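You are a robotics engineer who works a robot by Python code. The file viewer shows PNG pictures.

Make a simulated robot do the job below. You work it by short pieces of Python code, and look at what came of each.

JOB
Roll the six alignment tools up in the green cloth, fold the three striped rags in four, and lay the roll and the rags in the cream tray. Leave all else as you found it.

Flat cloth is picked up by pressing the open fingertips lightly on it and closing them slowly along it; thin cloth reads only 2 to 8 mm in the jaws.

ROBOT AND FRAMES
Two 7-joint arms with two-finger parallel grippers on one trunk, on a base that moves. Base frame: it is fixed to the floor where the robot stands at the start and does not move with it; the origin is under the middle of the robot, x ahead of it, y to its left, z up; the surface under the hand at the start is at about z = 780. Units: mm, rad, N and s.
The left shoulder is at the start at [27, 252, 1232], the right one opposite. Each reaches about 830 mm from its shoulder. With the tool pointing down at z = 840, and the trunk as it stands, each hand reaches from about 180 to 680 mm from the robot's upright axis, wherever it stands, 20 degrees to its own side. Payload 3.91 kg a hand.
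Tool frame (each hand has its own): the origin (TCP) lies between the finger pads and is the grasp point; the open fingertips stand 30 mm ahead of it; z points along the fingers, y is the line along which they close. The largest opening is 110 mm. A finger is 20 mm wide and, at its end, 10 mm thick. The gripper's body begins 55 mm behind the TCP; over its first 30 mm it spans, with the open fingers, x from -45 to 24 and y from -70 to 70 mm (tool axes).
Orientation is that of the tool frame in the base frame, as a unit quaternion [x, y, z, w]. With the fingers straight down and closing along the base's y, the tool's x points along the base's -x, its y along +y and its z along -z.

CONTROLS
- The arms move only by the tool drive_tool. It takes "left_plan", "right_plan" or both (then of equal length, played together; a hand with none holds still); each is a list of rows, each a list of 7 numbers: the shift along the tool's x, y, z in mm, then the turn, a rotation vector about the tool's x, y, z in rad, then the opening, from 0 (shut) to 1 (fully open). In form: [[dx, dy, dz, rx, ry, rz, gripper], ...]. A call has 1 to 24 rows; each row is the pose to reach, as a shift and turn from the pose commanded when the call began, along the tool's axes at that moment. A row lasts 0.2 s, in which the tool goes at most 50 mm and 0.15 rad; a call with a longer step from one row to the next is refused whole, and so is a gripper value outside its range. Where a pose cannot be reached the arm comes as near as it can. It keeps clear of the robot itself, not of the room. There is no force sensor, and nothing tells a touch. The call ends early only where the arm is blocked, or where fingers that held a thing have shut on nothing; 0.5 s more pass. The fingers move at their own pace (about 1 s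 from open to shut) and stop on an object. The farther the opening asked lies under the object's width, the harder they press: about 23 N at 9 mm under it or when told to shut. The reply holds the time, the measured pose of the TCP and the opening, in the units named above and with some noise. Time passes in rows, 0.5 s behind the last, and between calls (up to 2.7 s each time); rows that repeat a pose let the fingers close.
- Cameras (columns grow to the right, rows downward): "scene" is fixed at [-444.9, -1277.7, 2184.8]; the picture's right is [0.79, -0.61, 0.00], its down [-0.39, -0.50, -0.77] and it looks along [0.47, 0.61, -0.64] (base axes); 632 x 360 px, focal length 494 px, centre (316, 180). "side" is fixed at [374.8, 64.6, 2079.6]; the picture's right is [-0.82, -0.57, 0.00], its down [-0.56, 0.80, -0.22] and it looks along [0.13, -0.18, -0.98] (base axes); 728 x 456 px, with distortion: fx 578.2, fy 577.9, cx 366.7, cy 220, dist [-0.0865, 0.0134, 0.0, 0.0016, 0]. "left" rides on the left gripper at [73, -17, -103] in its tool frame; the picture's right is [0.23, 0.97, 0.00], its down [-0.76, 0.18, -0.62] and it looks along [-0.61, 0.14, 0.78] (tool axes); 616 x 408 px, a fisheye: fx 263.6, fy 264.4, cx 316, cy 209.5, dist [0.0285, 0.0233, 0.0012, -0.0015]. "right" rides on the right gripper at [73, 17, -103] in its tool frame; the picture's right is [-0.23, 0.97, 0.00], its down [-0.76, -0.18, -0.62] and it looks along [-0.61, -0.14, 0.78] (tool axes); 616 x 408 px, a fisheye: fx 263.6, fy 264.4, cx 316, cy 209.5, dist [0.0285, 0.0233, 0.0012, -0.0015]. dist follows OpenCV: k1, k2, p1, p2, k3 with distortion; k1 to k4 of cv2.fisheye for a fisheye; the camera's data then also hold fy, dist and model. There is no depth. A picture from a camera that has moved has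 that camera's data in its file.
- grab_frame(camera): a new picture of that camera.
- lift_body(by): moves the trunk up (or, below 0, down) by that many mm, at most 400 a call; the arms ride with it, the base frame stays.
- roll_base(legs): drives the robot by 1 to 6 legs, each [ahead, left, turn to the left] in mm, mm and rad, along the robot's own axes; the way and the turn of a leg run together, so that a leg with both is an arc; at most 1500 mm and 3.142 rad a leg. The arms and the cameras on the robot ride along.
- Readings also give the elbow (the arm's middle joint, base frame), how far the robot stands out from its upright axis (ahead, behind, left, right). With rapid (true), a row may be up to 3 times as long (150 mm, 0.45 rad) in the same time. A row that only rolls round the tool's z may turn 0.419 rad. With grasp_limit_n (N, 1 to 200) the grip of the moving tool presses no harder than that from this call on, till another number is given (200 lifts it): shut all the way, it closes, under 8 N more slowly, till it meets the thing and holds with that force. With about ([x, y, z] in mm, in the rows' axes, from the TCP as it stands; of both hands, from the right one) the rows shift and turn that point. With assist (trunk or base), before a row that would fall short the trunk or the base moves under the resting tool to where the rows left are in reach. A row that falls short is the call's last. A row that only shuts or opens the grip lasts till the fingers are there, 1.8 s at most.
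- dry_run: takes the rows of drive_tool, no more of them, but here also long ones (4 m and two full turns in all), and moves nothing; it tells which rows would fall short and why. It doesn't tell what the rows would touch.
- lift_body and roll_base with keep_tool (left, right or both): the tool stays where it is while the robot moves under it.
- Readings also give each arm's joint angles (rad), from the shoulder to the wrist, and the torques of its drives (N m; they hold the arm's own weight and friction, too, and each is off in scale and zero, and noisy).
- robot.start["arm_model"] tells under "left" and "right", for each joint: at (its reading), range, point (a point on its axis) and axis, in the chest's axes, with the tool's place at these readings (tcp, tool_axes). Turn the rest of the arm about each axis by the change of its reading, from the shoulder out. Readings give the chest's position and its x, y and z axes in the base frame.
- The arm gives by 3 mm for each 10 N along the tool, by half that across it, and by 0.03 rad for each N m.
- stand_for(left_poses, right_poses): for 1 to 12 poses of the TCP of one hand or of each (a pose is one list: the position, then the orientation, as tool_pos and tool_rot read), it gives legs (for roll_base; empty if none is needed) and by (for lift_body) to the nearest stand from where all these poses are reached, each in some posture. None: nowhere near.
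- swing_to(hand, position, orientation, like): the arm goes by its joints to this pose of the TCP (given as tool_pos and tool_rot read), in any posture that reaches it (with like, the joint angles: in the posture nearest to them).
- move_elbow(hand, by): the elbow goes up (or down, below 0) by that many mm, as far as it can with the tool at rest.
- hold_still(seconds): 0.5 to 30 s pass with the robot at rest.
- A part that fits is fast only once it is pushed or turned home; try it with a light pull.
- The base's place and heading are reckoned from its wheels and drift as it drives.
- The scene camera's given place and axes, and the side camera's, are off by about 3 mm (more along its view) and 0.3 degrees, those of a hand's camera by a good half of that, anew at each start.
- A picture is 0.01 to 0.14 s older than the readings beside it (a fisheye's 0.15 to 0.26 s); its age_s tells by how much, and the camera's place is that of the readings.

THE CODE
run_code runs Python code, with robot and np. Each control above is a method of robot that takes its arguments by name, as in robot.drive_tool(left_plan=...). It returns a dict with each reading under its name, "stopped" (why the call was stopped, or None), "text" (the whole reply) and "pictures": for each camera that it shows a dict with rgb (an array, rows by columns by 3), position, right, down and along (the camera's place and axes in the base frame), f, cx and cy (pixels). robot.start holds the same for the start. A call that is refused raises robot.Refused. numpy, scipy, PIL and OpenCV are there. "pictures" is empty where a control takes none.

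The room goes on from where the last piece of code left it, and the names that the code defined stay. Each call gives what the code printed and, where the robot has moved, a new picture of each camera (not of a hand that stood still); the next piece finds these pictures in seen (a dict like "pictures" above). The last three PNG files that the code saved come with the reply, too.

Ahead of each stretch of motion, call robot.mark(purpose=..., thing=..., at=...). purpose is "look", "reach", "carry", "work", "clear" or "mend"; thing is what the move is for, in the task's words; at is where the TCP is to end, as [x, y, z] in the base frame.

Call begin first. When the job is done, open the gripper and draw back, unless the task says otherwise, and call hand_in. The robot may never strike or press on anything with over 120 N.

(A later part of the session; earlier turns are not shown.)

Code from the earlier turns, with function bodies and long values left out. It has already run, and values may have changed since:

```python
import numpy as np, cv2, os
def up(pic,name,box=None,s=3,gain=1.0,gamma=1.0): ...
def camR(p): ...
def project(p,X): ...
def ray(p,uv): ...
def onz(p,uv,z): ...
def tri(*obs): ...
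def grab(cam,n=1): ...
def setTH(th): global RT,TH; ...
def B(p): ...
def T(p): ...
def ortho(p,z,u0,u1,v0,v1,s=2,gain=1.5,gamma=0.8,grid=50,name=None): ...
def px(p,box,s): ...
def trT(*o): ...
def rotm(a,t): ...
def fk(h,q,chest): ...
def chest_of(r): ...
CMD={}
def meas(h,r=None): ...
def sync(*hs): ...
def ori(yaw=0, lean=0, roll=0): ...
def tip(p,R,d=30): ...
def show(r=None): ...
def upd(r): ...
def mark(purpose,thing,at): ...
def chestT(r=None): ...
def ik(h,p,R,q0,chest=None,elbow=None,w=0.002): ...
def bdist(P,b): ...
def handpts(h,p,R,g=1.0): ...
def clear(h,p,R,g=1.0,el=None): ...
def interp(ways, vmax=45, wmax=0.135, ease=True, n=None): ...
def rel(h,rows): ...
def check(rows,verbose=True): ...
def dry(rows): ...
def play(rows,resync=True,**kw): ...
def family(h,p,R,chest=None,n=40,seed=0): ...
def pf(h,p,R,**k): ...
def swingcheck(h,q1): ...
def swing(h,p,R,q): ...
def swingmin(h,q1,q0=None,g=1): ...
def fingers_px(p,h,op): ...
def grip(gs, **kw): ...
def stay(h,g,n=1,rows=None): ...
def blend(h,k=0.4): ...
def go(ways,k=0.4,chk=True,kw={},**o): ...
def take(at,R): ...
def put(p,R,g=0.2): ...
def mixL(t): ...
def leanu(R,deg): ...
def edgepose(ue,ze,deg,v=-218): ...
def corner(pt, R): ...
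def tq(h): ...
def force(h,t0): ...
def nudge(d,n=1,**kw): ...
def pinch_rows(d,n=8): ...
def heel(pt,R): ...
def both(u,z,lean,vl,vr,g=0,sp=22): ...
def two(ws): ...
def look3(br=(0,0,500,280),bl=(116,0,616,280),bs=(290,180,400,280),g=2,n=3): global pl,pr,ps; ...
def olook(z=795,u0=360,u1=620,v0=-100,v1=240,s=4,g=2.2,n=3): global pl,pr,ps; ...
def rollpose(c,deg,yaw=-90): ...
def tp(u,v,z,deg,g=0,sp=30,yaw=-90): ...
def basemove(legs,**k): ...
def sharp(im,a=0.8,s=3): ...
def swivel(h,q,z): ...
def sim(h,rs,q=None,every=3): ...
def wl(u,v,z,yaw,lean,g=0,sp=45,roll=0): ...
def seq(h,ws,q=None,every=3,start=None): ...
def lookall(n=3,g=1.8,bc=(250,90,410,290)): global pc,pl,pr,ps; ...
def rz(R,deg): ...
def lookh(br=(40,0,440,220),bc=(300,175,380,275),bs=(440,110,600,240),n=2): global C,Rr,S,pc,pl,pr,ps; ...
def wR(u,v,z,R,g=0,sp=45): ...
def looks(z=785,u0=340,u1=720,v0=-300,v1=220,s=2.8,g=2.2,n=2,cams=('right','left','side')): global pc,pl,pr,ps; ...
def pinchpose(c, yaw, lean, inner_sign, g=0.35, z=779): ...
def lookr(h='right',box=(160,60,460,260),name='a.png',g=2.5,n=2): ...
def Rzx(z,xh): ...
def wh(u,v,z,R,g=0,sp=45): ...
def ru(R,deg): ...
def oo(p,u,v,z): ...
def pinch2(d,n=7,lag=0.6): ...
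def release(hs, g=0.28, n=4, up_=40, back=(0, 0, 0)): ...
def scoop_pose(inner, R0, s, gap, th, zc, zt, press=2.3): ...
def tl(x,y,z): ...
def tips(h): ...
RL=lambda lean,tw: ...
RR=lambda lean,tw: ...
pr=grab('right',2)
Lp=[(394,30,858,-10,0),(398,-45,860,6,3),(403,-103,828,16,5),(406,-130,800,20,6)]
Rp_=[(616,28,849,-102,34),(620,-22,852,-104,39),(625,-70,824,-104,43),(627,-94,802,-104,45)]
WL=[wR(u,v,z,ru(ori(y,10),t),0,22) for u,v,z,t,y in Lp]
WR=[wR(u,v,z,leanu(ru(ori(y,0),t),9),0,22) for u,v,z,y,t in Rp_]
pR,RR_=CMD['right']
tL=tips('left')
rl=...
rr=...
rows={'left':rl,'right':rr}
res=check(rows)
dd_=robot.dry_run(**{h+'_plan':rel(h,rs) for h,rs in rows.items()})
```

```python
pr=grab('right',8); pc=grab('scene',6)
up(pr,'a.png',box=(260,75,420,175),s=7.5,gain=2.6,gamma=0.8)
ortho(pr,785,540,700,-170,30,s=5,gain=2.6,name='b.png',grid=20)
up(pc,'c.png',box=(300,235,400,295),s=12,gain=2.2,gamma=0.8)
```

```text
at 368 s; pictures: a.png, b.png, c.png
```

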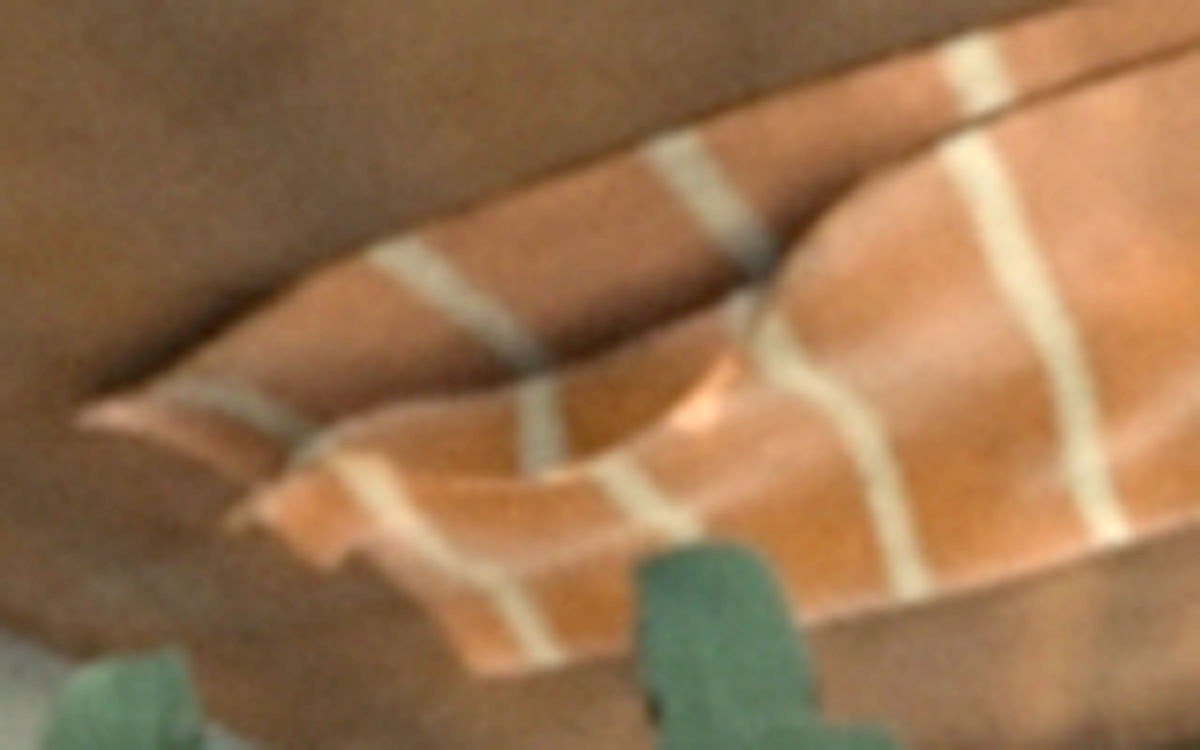

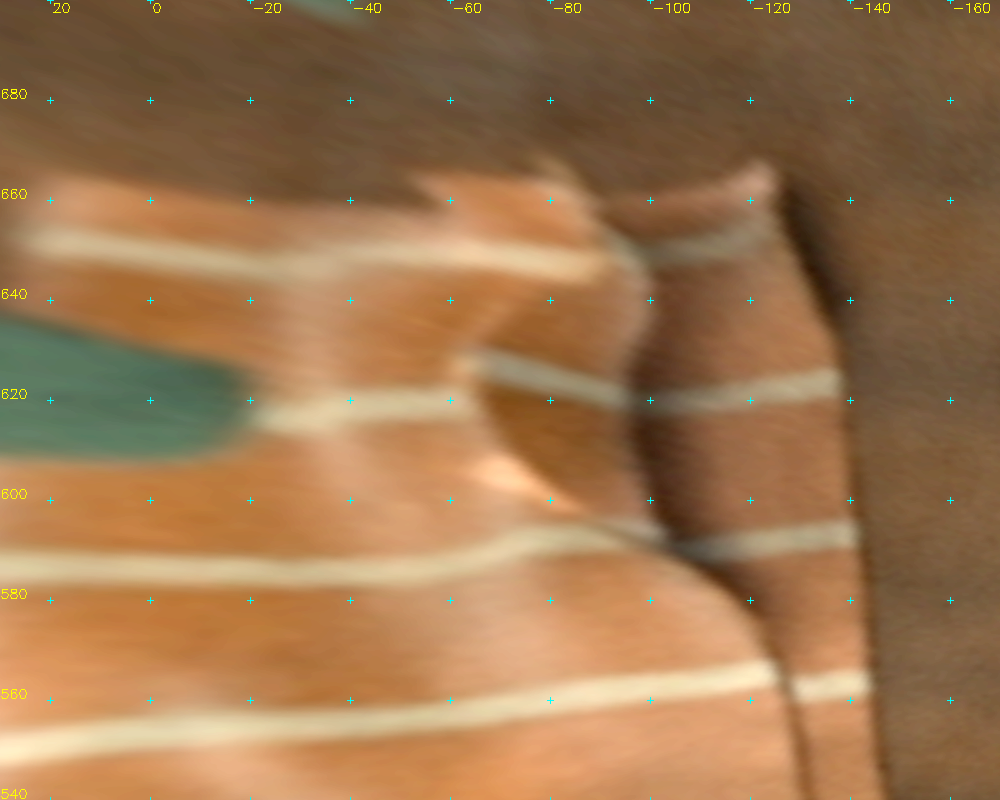

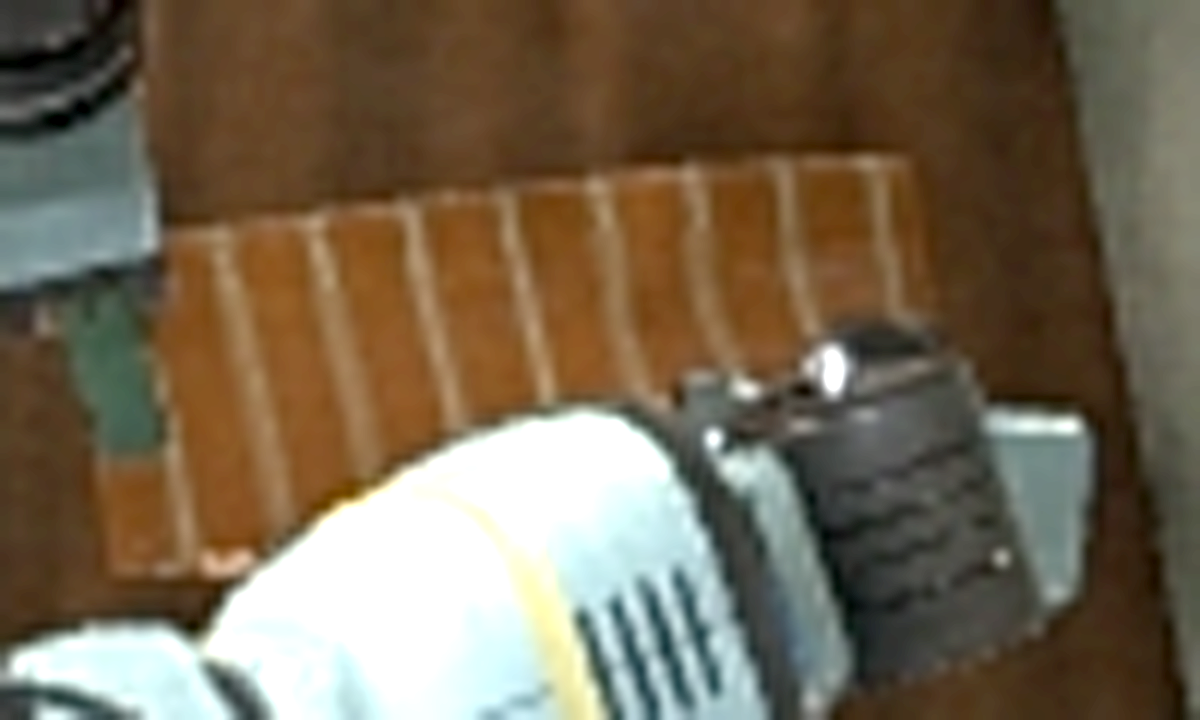

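```python
Rs=leanu(ru(ori(-86,0),12),10)
WR=[wR(620,-115,838,leanu(ru(ori(-95,0),28),10),0.1,30),wR(620,-50,812,Rs,0,25)]
WL=[wR(405,-60,865,ru(ori(4,10),-12),0.36,40),wR(415,50,870,ru(ori(4,10),-20),0.42,40)]
mark('reach','orange striped rag',WR[-1][0])
r=go({'right':WR,'left':WL})
pr=grab('right',5); pl=grab('left',3); pc=grab('scene',4); ps=grab('side',3)
up(pr,'a.png',box=(170,30,450,230),s=4.3,gain=2.6,gamma=0.8)
ortho(pr,786,540,700,-170,30,s=5,gain=2.6,name='b.png',grid=20)
ortho(pl,785,350,700,-220,80,s=2.8,gain=2.6,name='c.png')
```

```text
right 7 rows ikerr 0.0 {'shelf': 51, 'wall': 30, 'brk': 56, 'tips': 28} q [ 1.84  0.14 -1.8   1.06 -1.59  1.01  2.43] el [ 384. -315. 1112.]
left 7 rows ikerr 0.0 {'shelf': 37, 'lip': 37} q [ 1.8   0.78 -1.68  2.2  -1.96  1.11  1.58] el [ 309.  420. 1117.]
right at [614.5 -56.  840.4] err [-0.4  0.2 -0.5] ang 0.003 open 0.0 el [ 384. -315. 1112.]
left at [411.3  59.8 897.4] err [ 1.5 -0.  -0.5] ang 0.008 open 44.9 el [ 309.  420. 1117.]
at 369 s; pictures: scene, right, left, side, a.png, b.png, c.png
```

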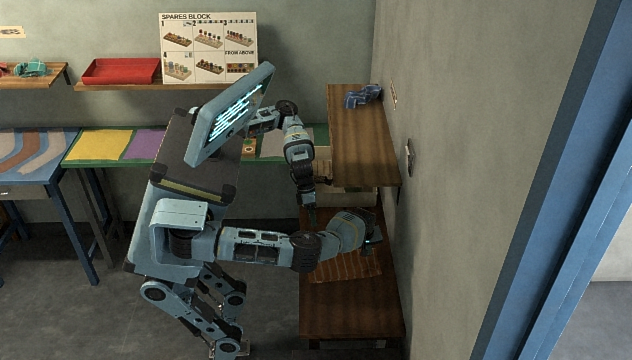

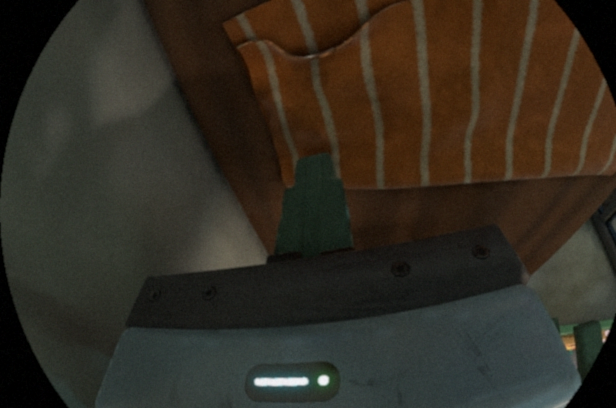

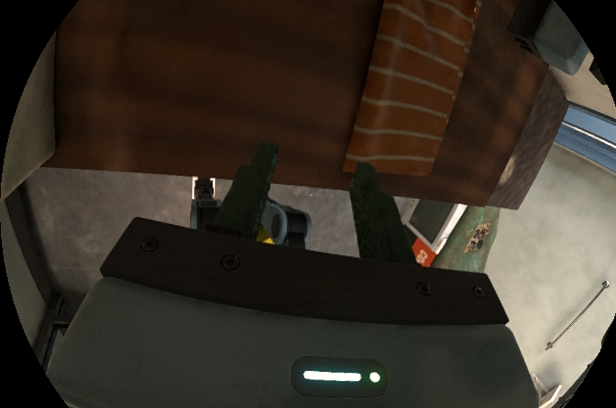

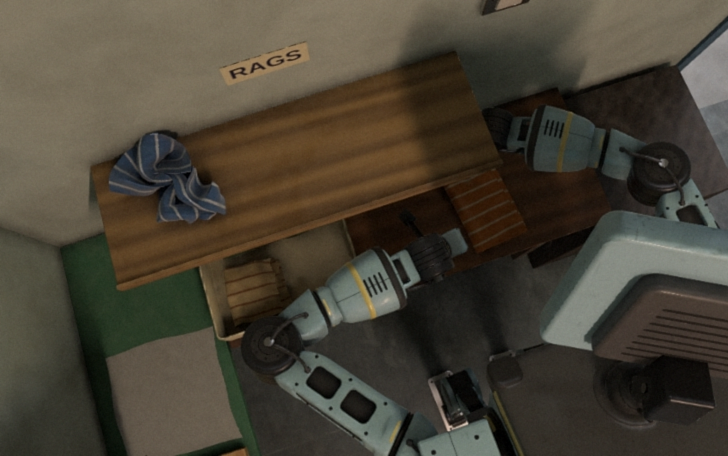

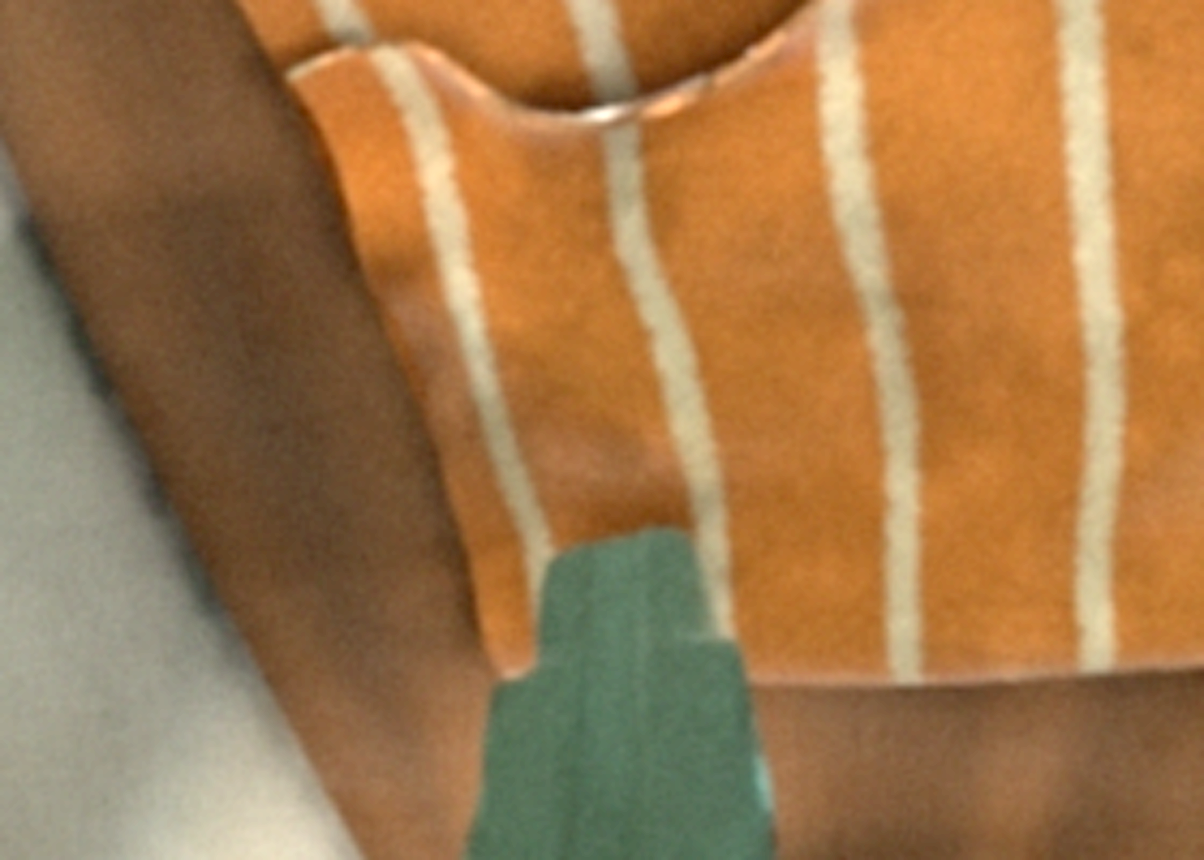

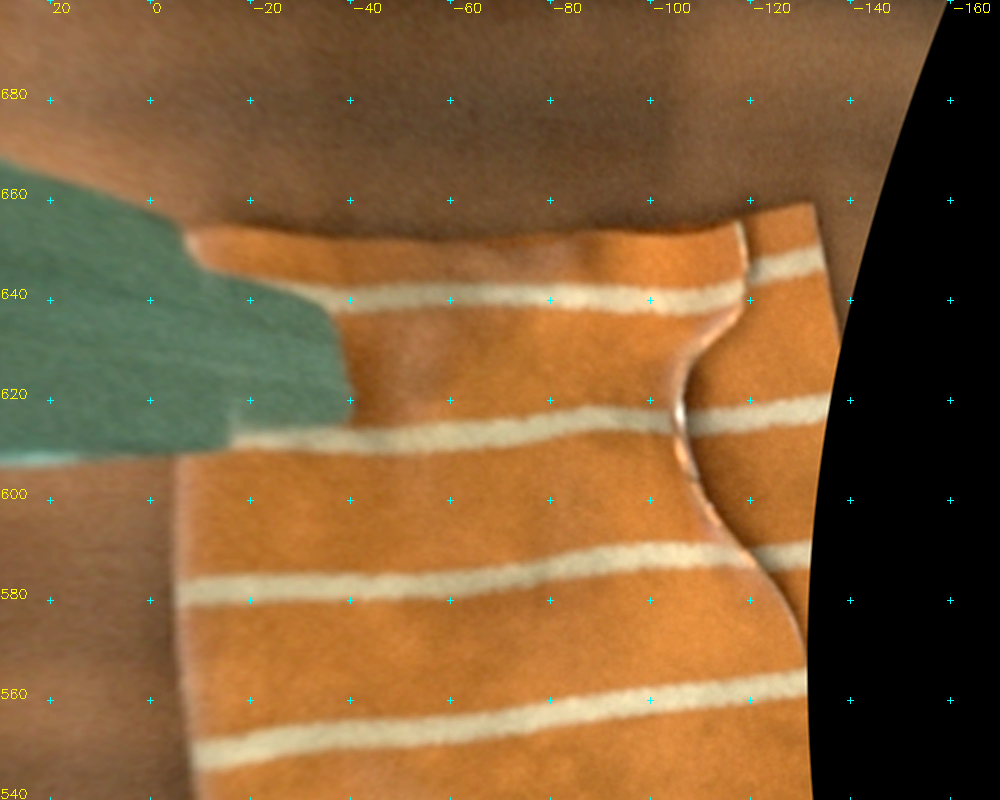

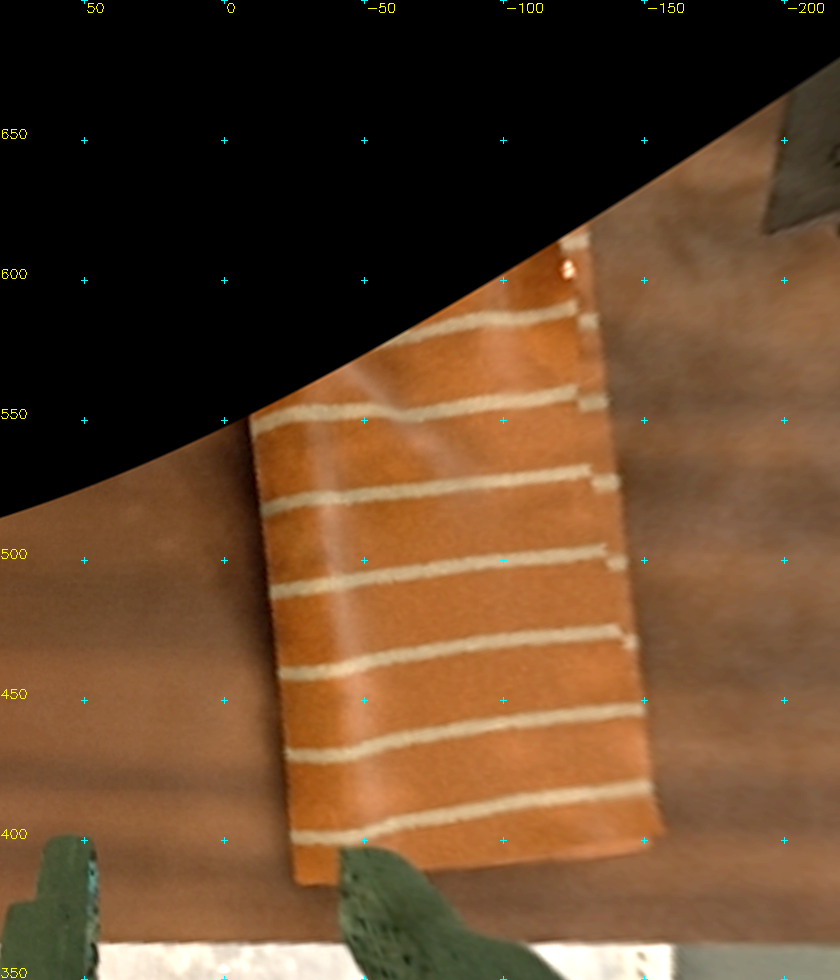

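```python
R0=ori(-87,0)
def sp(iu,iv,gap,th,press=2.3,dz=0):
    a_=scoop_pose((iu,iv),R0,1,gap,th,783.3,782,press=press); return (a_[0]+[0,0,dz],a_[1],a_[2])
s_a=sp(620,-68,41,13,dz=14); s_b=sp(620,-68,41,13,press=1.2)
rows=interp({'right':[s_a+(20,),s_b+(10,)]})['right']
rows+=[sp(620-23*f,-68-2*f,41,13-15.2*f**1.5,press=1.2+1.1*f**2) for f in (0.2,0.45,0.7,0.9,1)]
res=check({'right':rows}); assert res['right']['wall']>10
mark('reach','orange striped rag',rows[-1][0])
r=play({'right':rows},resync=False)
pr=grab('right',4); pl=grab('left',2)
up(pr,'a.png',box=(170,30,450,230),s=4.3,gain=2.6,gamma=0.8)
ortho(pr,784,540,700,-170,30,s=5,gain=2.6,name='b.png',grid=20)
ortho(pl,785,330,680,-220,80,s=2.8,gain=2.6,name='c.png')
```

```text
right 10 rows ikerr 0.0 {'shelf': 45, 'wall': 20, 'brk': 23, 'tips': 0} q [ 1.76 -0.16 -1.8   0.46 -1.48  1.31  2.14] el [ 369. -218. 1086.]
right at [618.7 -67.9 813.3] err [0.1 1.  2.5] ang 0.007 open 40.3 el [ 370. -219. 1088.]
at 372 s; pictures: scene, right, side, a.png, b.png, c.png
```

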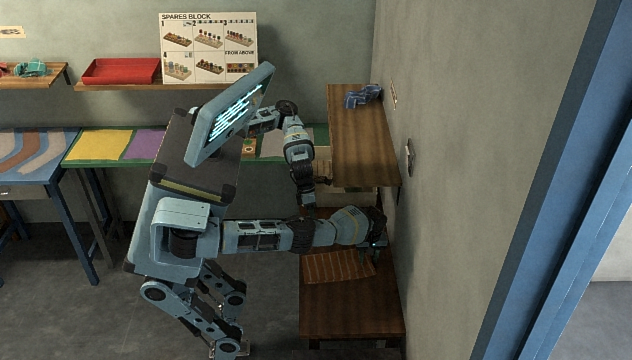

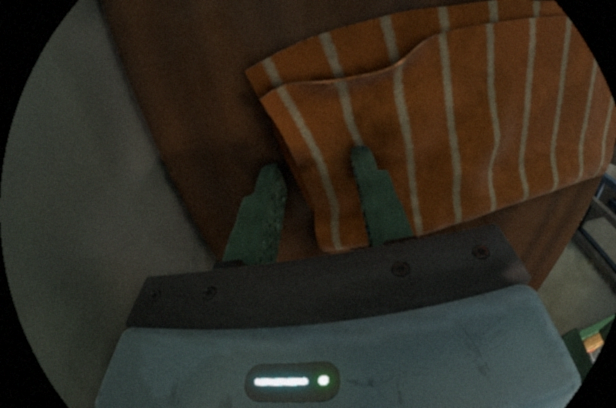

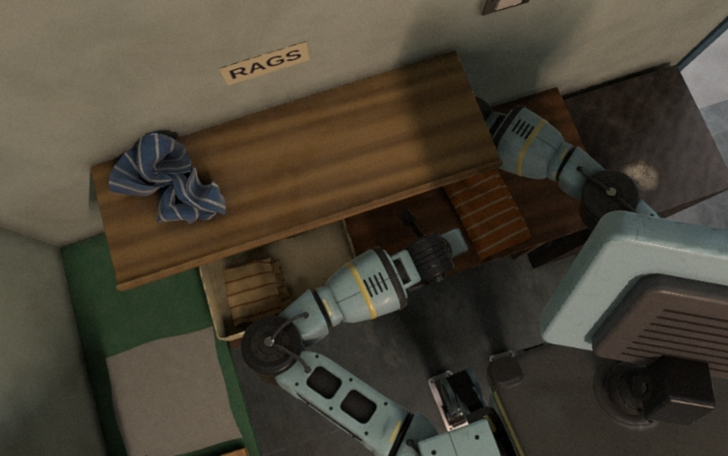

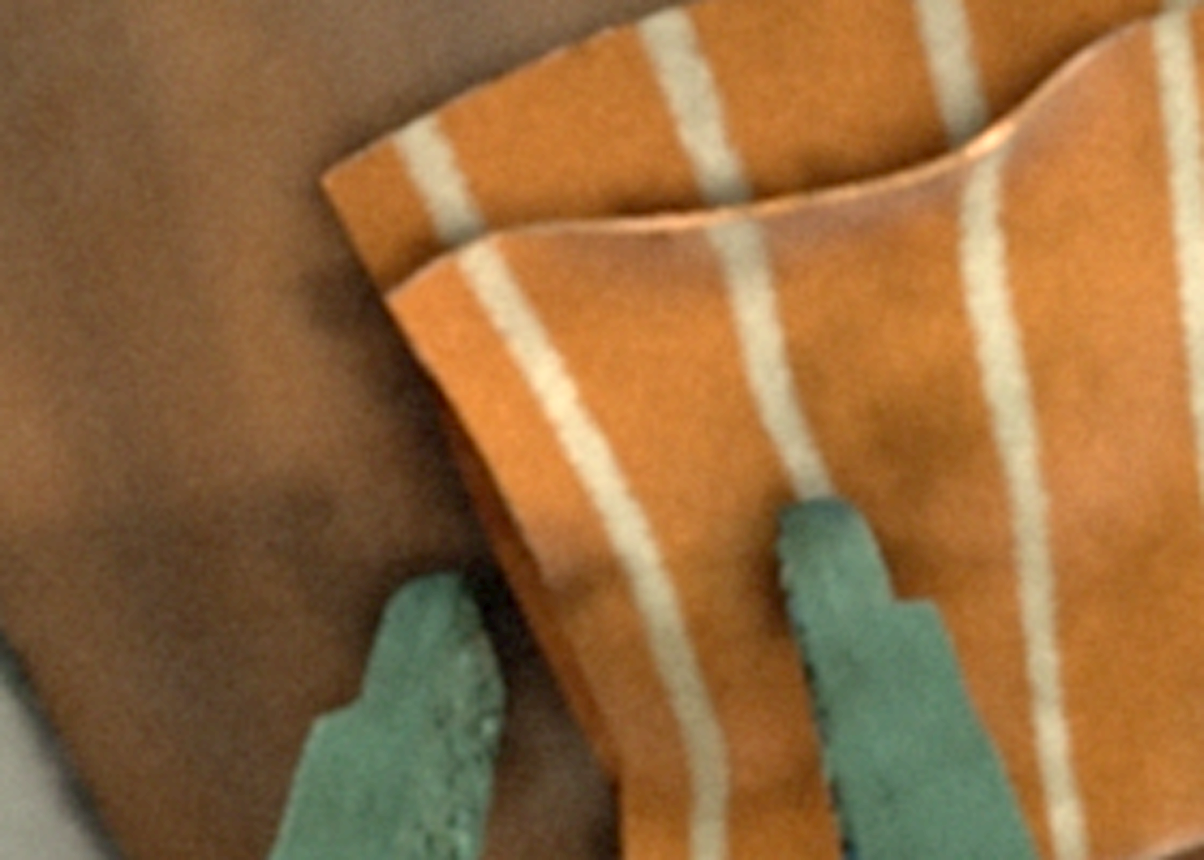

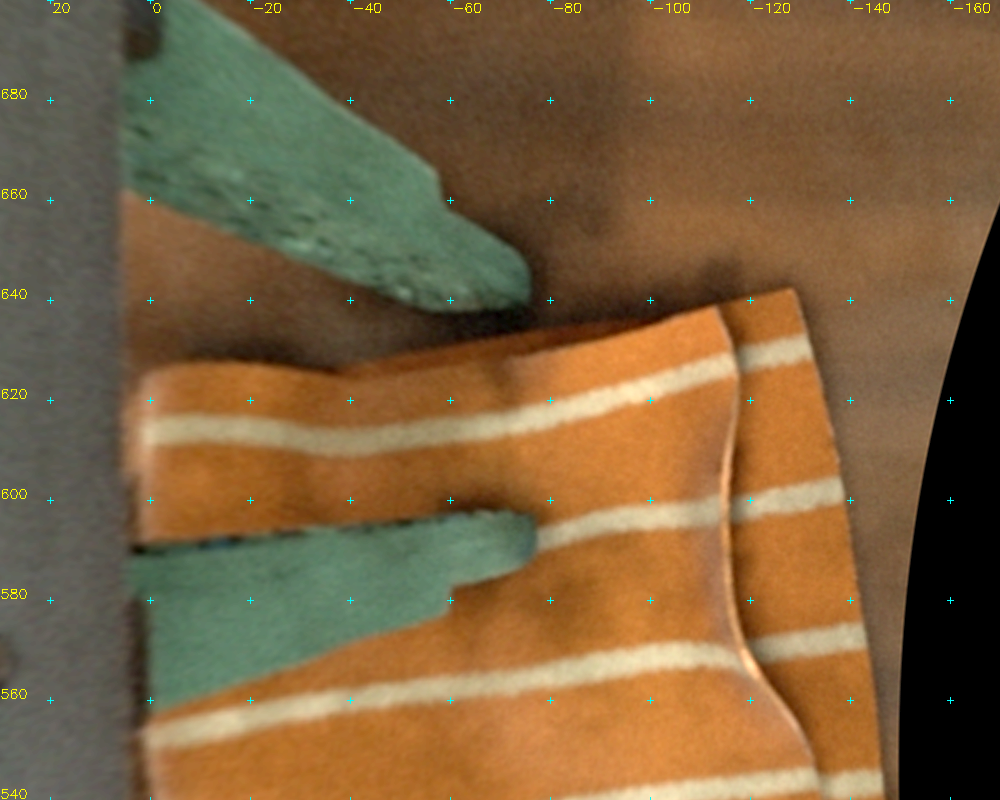

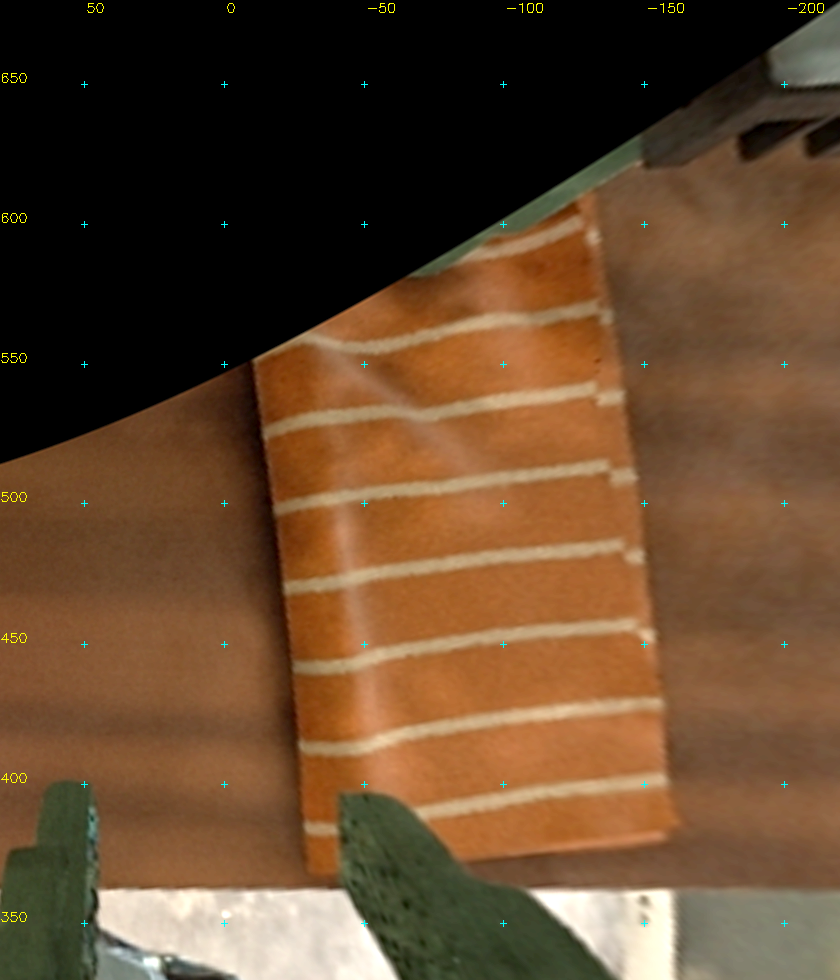

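```python
gaps=[37,33,30,27,23,18,12,6,0,0,0]; ths=[-2.2,-2.2,-1.5,1,5,10,15,19,22,23,23]; gl=[39,35,31.5,28.5,25,20.5,15,9,5,4,4]
sc=[sp(597,-70,a_,t)[:2]+(g/110,) for g,a_,t in zip(gaps,gl,ths)]
res=check({'right':sc})
r=play({'right':sc},resync=False)
pr=grab('right',3); pc=grab('scene',3)
up(pr,'a.png',box=(170,30,450,230),s=4.3,gain=2.6,gamma=0.8)
up(pc,'c.png',box=(295,225,405,295),s=10,gain=2.2,gamma=0.8)
```

```text
right 11 rows ikerr 0.0 {'wall': 21, 'table': 57, 'brk': 24, 'tips': 0} q [ 1.88  0.15 -1.98  1.33 -2.01  1.    2.93] el [ 385. -323. 1119.]
right at [586.9 -69.2 815.6] err [-0.3  1.3  2.3] ang 0.007 open 3.3 el [ 386. -318. 1129.]
at 374 s; pictures: scene, right, side, a.png, c.png
```

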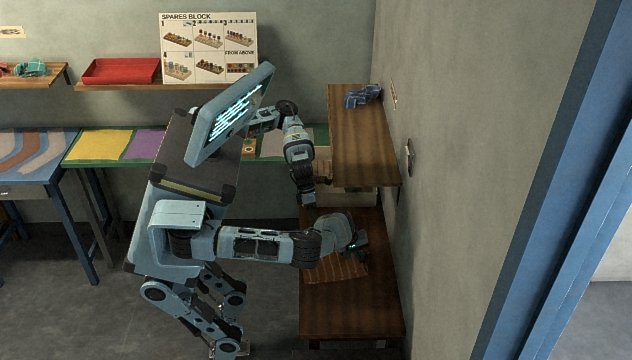

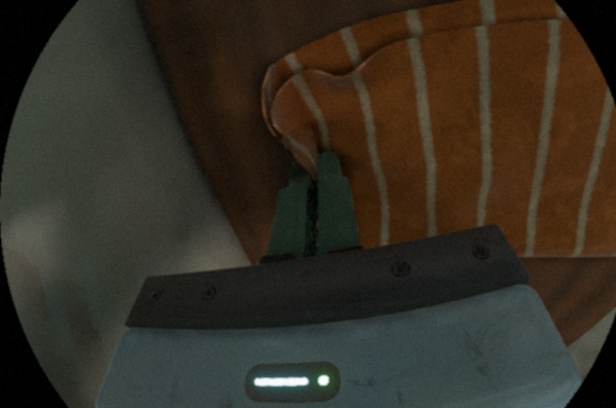

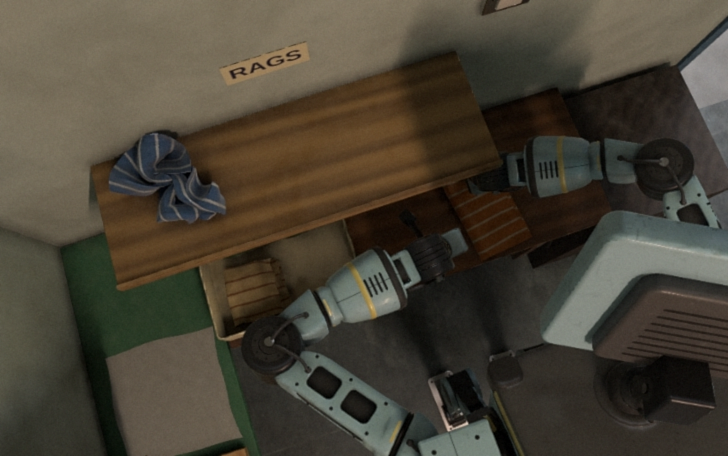

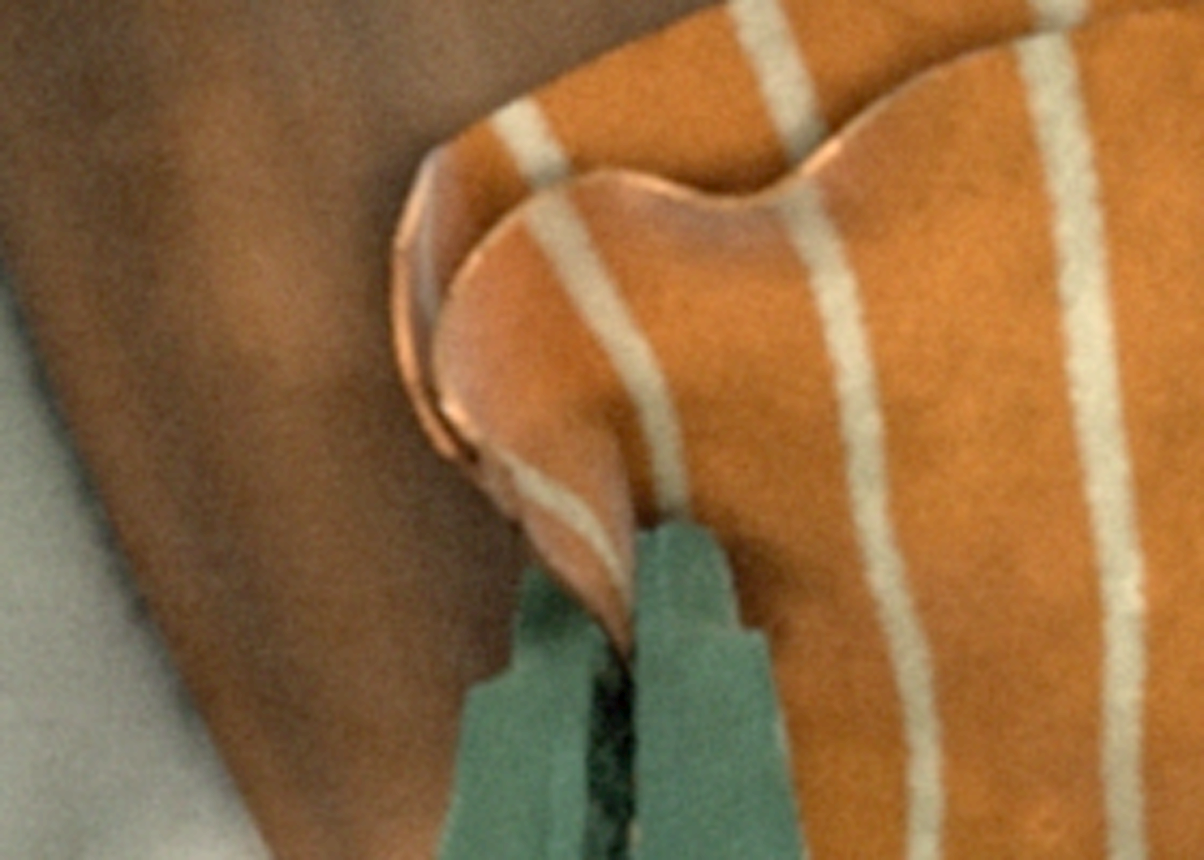

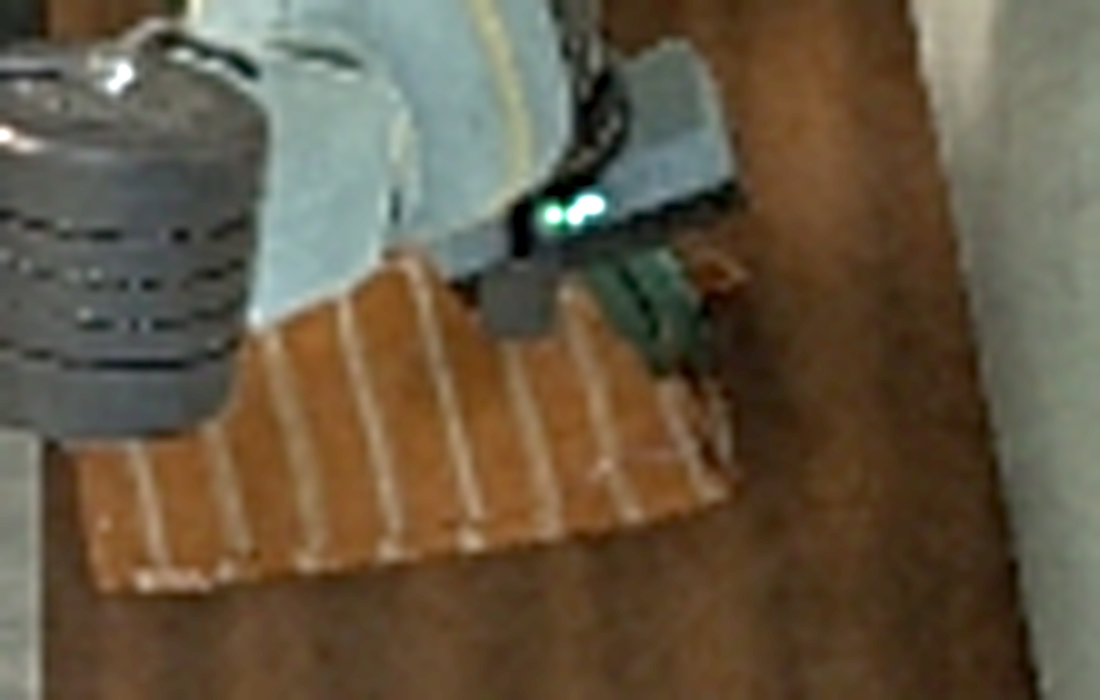

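```python
for yaw,side in [(-87,0),(-87,15),(-75,10),(-70,15)]:
    print(yaw,side)
    pts=[(592,-71,808,20,0.15),(562,-73,850,16,0.45),(502,-79,872,18,0.8),(442,-85,850,26,1),(408,-88,818,32,1),(396,-89,801,34,1)]
    w=[wR(u,v,z,leanu(ru(ori(-87+(yaw+87)*f,0),side*f),t),0,22) for u,v,z,t,f in pts]
    q,rs=seq('right',w,every=5)
    dd_=robot.dry_run(right_plan=rel('right',rs)); print(dd_['text'][:200])
```

```text
-87 0
   0 [585. -71. 824.] [ 1.93  0.14 -2.02  1.34 -1.93  1.    2.92] [ 387. -319. 1135.] 0.0
   5 [514. -77. 897.] [ 1.9   0.3  -1.73  1.7  -1.98  1.36  2.98] [ 379. -370. 1134.] 0.0
   10 [415. -86. 867.] [ 1.3   0.36 -1.35  2.11 -2.67  1.82  2.98] [ 308. -387.  968.] 0.0
   13 [379. -89. 826.] [ 1.19  0.39 -1.42  2.16 -2.84  1.79  2.98] [ 281. -396.  942.] 20.3
  min {'shelf': 0, 'lip': 0, 'tips': 12}
right hand would fall short: row 13, 14 (row 13: joint 5, 7 at its end (1 is at the shoulder); short by 5.0 mm and 0.017 rad; another posture of the arm reaches the last pose; with assist the robot lo
-87 15
   0 [585. -71. 824.] [ 1.93  0.15 -2.01  1.35 -1.93  0.99  2.91] [ 386. -323. 1135.] 0.0
   5 [514. -82. 897.] [ 2.02  0.39 -1.89  1.76 -1.88  1.05  2.98] [ 374. -398. 1168.] 0.0
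   10 [415. -94. 866.] [ 1.33  0.55 -1.38  2.2  -2.59  1.45  2.98] [ 295. -448.  990.] 0.0
   13 [380. -97. 825.] [ 1.17  0.57 -1.42  2.25 -2.84  1.44  2.98] [ 260. -454.  955.] 10.6
  min {'shelf': 25, 'lip': 25, 'tips': 12}
right hand would fall short: row 14 (row 14: joint 5, 7 at its end (1 is at the shoulder); short by 7.0 mm and 0.017 rad; another posture of the arm reaches the last pose; with assist the robot looks 
-75 10
   0 [585. -71. 824.] [ 1.93  0.15 -2.02  1.35 -1.93  0.99  2.9 ] [ 386. -321. 1135.] 0.0
   5 [514. -81. 897.] [ 2.08  0.33 -1.95  1.75 -1.85  1.06  2.88] [ 378. -380. 1186.] 0.0
   10 [415. -91. 866.] [ 1.58  0.5  -1.63  2.18 -2.51  1.45  2.98] [ 335. -433. 1045.] 0.0
   13 [379. -94. 825.] [ 1.36  0.51 -1.64  2.23 -2.84  1.52  2.98] [ 300. -435.  986.] 0.7
  min {'shelf': 15, 'lip': 15, 'tips': 12}
every row is in reach
-70 15
   0 [585. -71. 824.] [ 1.93  0.15 -2.02  1.35 -1.93  0.99  2.89] [ 386. -322. 1135.] 0.0
   5 [514. -82. 897.] [ 2.07  0.37 -1.95  1.77 -1.86  1.    2.8 ] [ 375. -393. 1182.] 0.0
   10 [415. -94. 866.] [ 1.72  0.55 -1.78  2.2  -2.5   1.25  2.98] [ 341. -447. 1082.] 0.0
   13 [380. -97. 825.] [ 1.46  0.56 -1.76  2.26 -2.84  1.37  2.98] [ 309. -451. 1014.] 0.0
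  min {'shelf': 25, 'lip': 25, 'tips': 12}
every row is in reach
at 374 s; pictures: scene, side
```

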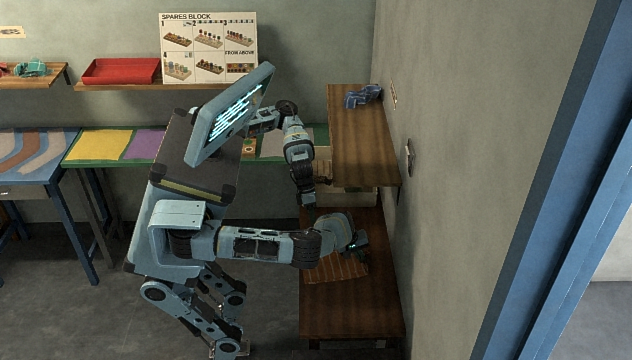

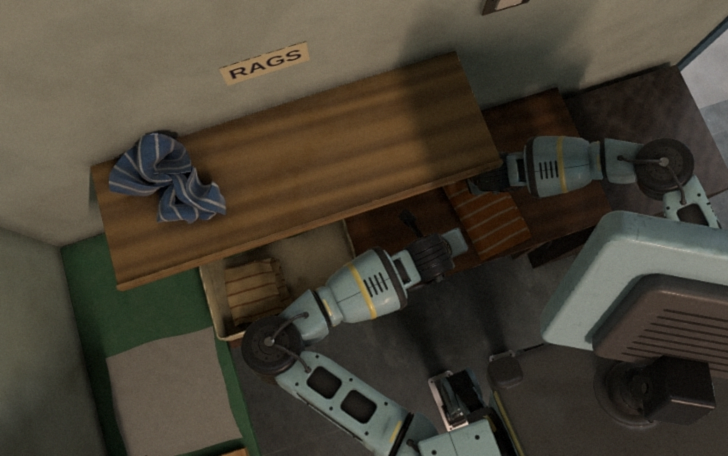

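```python
yaw,side=-77,10
pts=[(592,-71,808,22,0.2),(562,-73,846,22,0.6),(502,-79,866,24,1),(445,-85,848,26,1),(414,-88,820,28,1)]
w=[wR(u,v,z,leanu(ru(ori(-87+(yaw+87)*f,0),side*f),t),0,20) for u,v,z,t,f in pts]
q,rs=seq('right',w,every=4)
dd_=robot.dry_run(right_plan=rel('right',rs)); print(dd_['text'][:200])
res=check({'right':rs}); assert 'every row' in dd_['text'] and res['right']['shelf']>12
mark('work','orange striped rag',w[-1][0])
r=play({'right':rs},resync=False)
looks(785,330,680,-220,80,2.8,cams=('left','side'))
up(pr,'c.png',box=(130,0,490,260),s=3.3,gain=2.6,gamma=0.8)
```

```text
0 [585. -71. 823.] [ 1.93  0.15 -2.02  1.36 -1.96  0.98  2.93] [ 386. -322. 1135.] 0.0
   4 [542. -77. 879.] [ 2.05  0.29 -1.99  1.67 -1.97  1.    2.94] [ 381. -369. 1175.] 0.0
   8 [470. -86. 890.] [ 1.84  0.47 -1.75  2.   -2.24  1.24  2.98] [ 361. -422. 1118.] 0.0
   12 [406. -93. 853.] [ 1.49  0.51 -1.59  2.18 -2.56  1.47  2.98] [ 323. -434. 1022.] 0.0
   13 [400. -93. 846.] [ 1.46  0.51 -1.59  2.19 -2.61  1.48  2.98] [ 317. -435. 1013.] 0.0
  min {'shelf': 32, 'lip': 32, 'tips': 11}
every row is in reach
right 14 rows ikerr 0.0 {'shelf': 32, 'lip': 32, 'tips': 11} q [ 1.46  0.51 -1.59  2.19 -2.61  1.48  2.98] el [ 317. -435. 1013.]
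right at [400.1 -92.5 846. ] err [-0.   0.7 -0.1] ang 0.001 open 3.3 el [ 321. -434. 1017.]
at 378 s; pictures: scene, right, side, a.png, b.png, c.png
```

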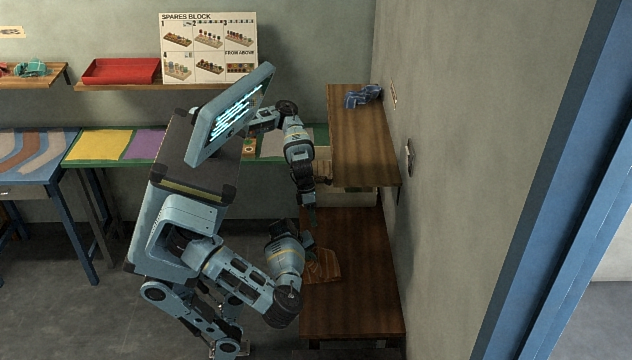

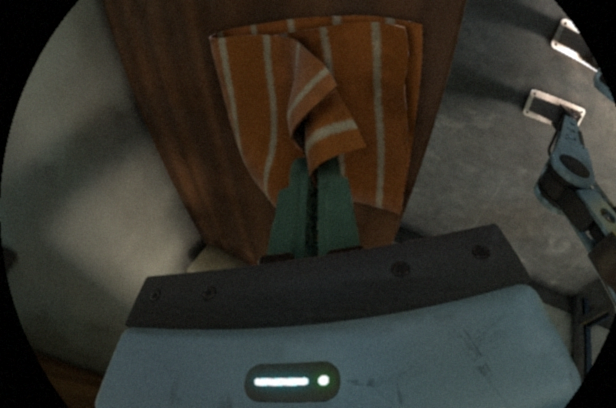

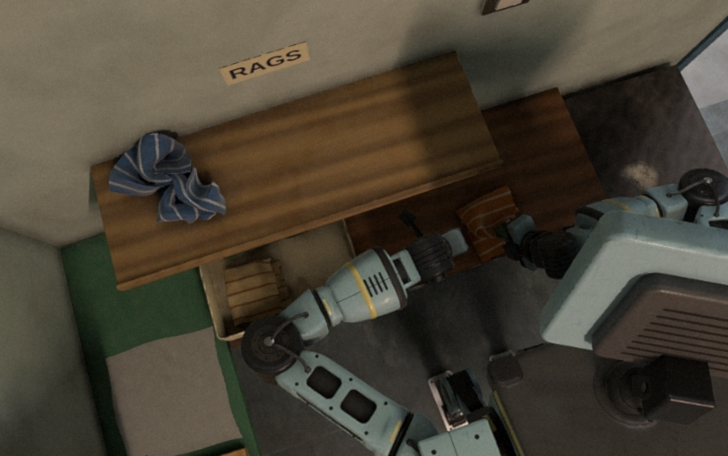

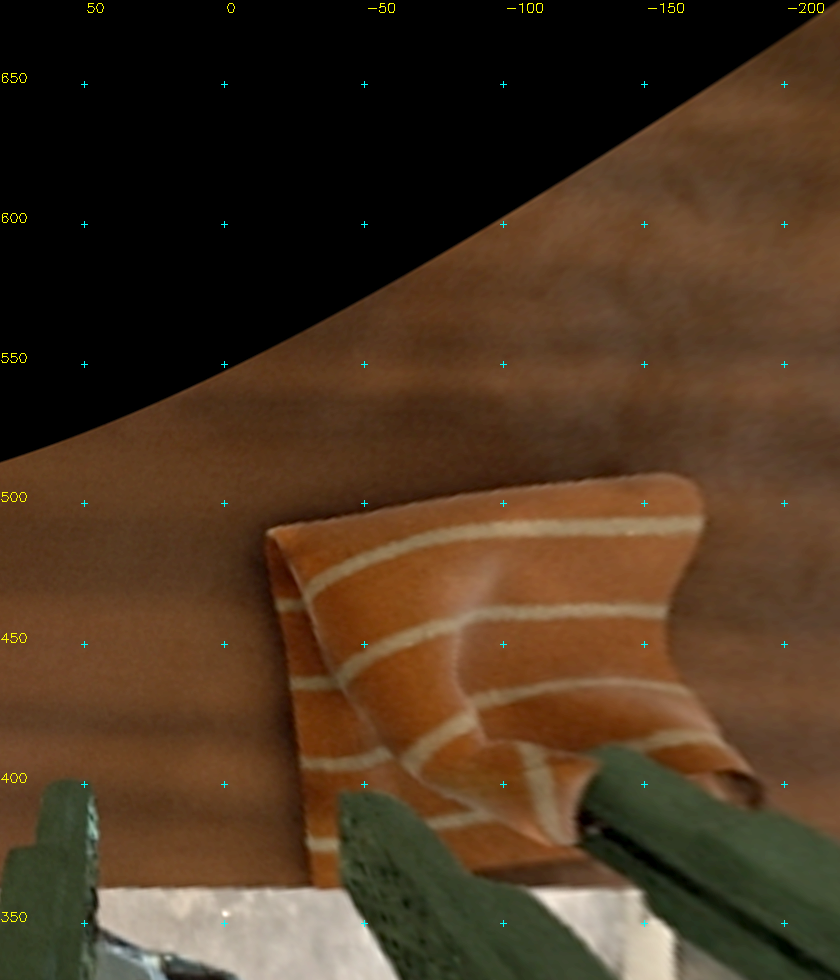

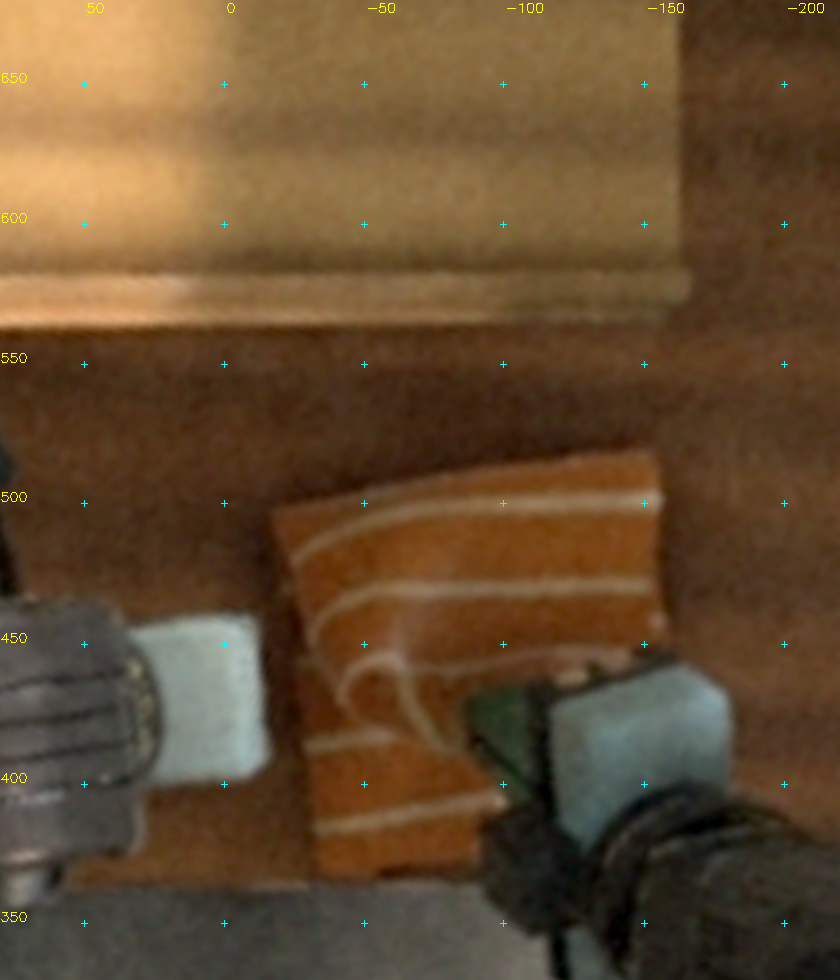

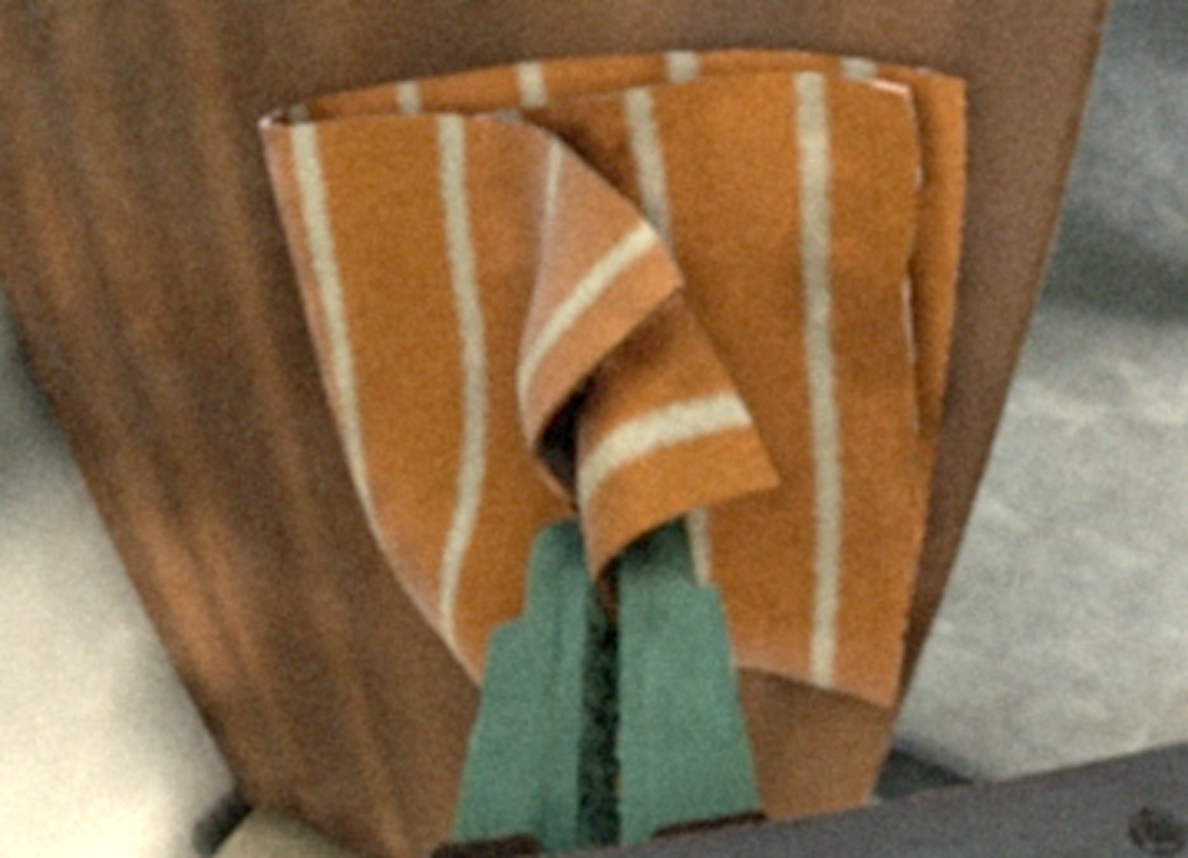

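```python
w=[wR(402,-93,810,leanu(ru(ori(-76,0),10),28),0,10),wR(392,-96,802,leanu(ru(ori(-76,0),10),28),0,8)]
q,rs=seq('right',w,every=4)
dd_=robot.dry_run(right_plan=rel('right',rs)); print(dd_['text'][:200])
assert 'every row' in dd_['text']
r=play({'right':rs},resync=False)
looks(785,330,580,-200,50,4,cams=('left','side'))
up(pr,'c.png',box=(130,0,490,260),s=3.3,gain=2.6,gamma=0.8)
```

```text
0 [397. -95. 843.] [ 1.45  0.51 -1.59  2.2  -2.62  1.49  2.98] [ 316. -436. 1011.] 0.0
   4 [ 378. -101.  828.] [ 1.39  0.54 -1.61  2.24 -2.69  1.5   2.98] [ 303. -443.  996.] 0.0
  min {'tips': 17}
every row is in reach
right at [ 378.2 -100.7  827.6] err [ 0.   0.5 -0.5] ang 0.004 open 3.3 el [ 293. -442.  981.]
at 379 s; pictures: scene, right, side, a.png, b.png, c.png
```

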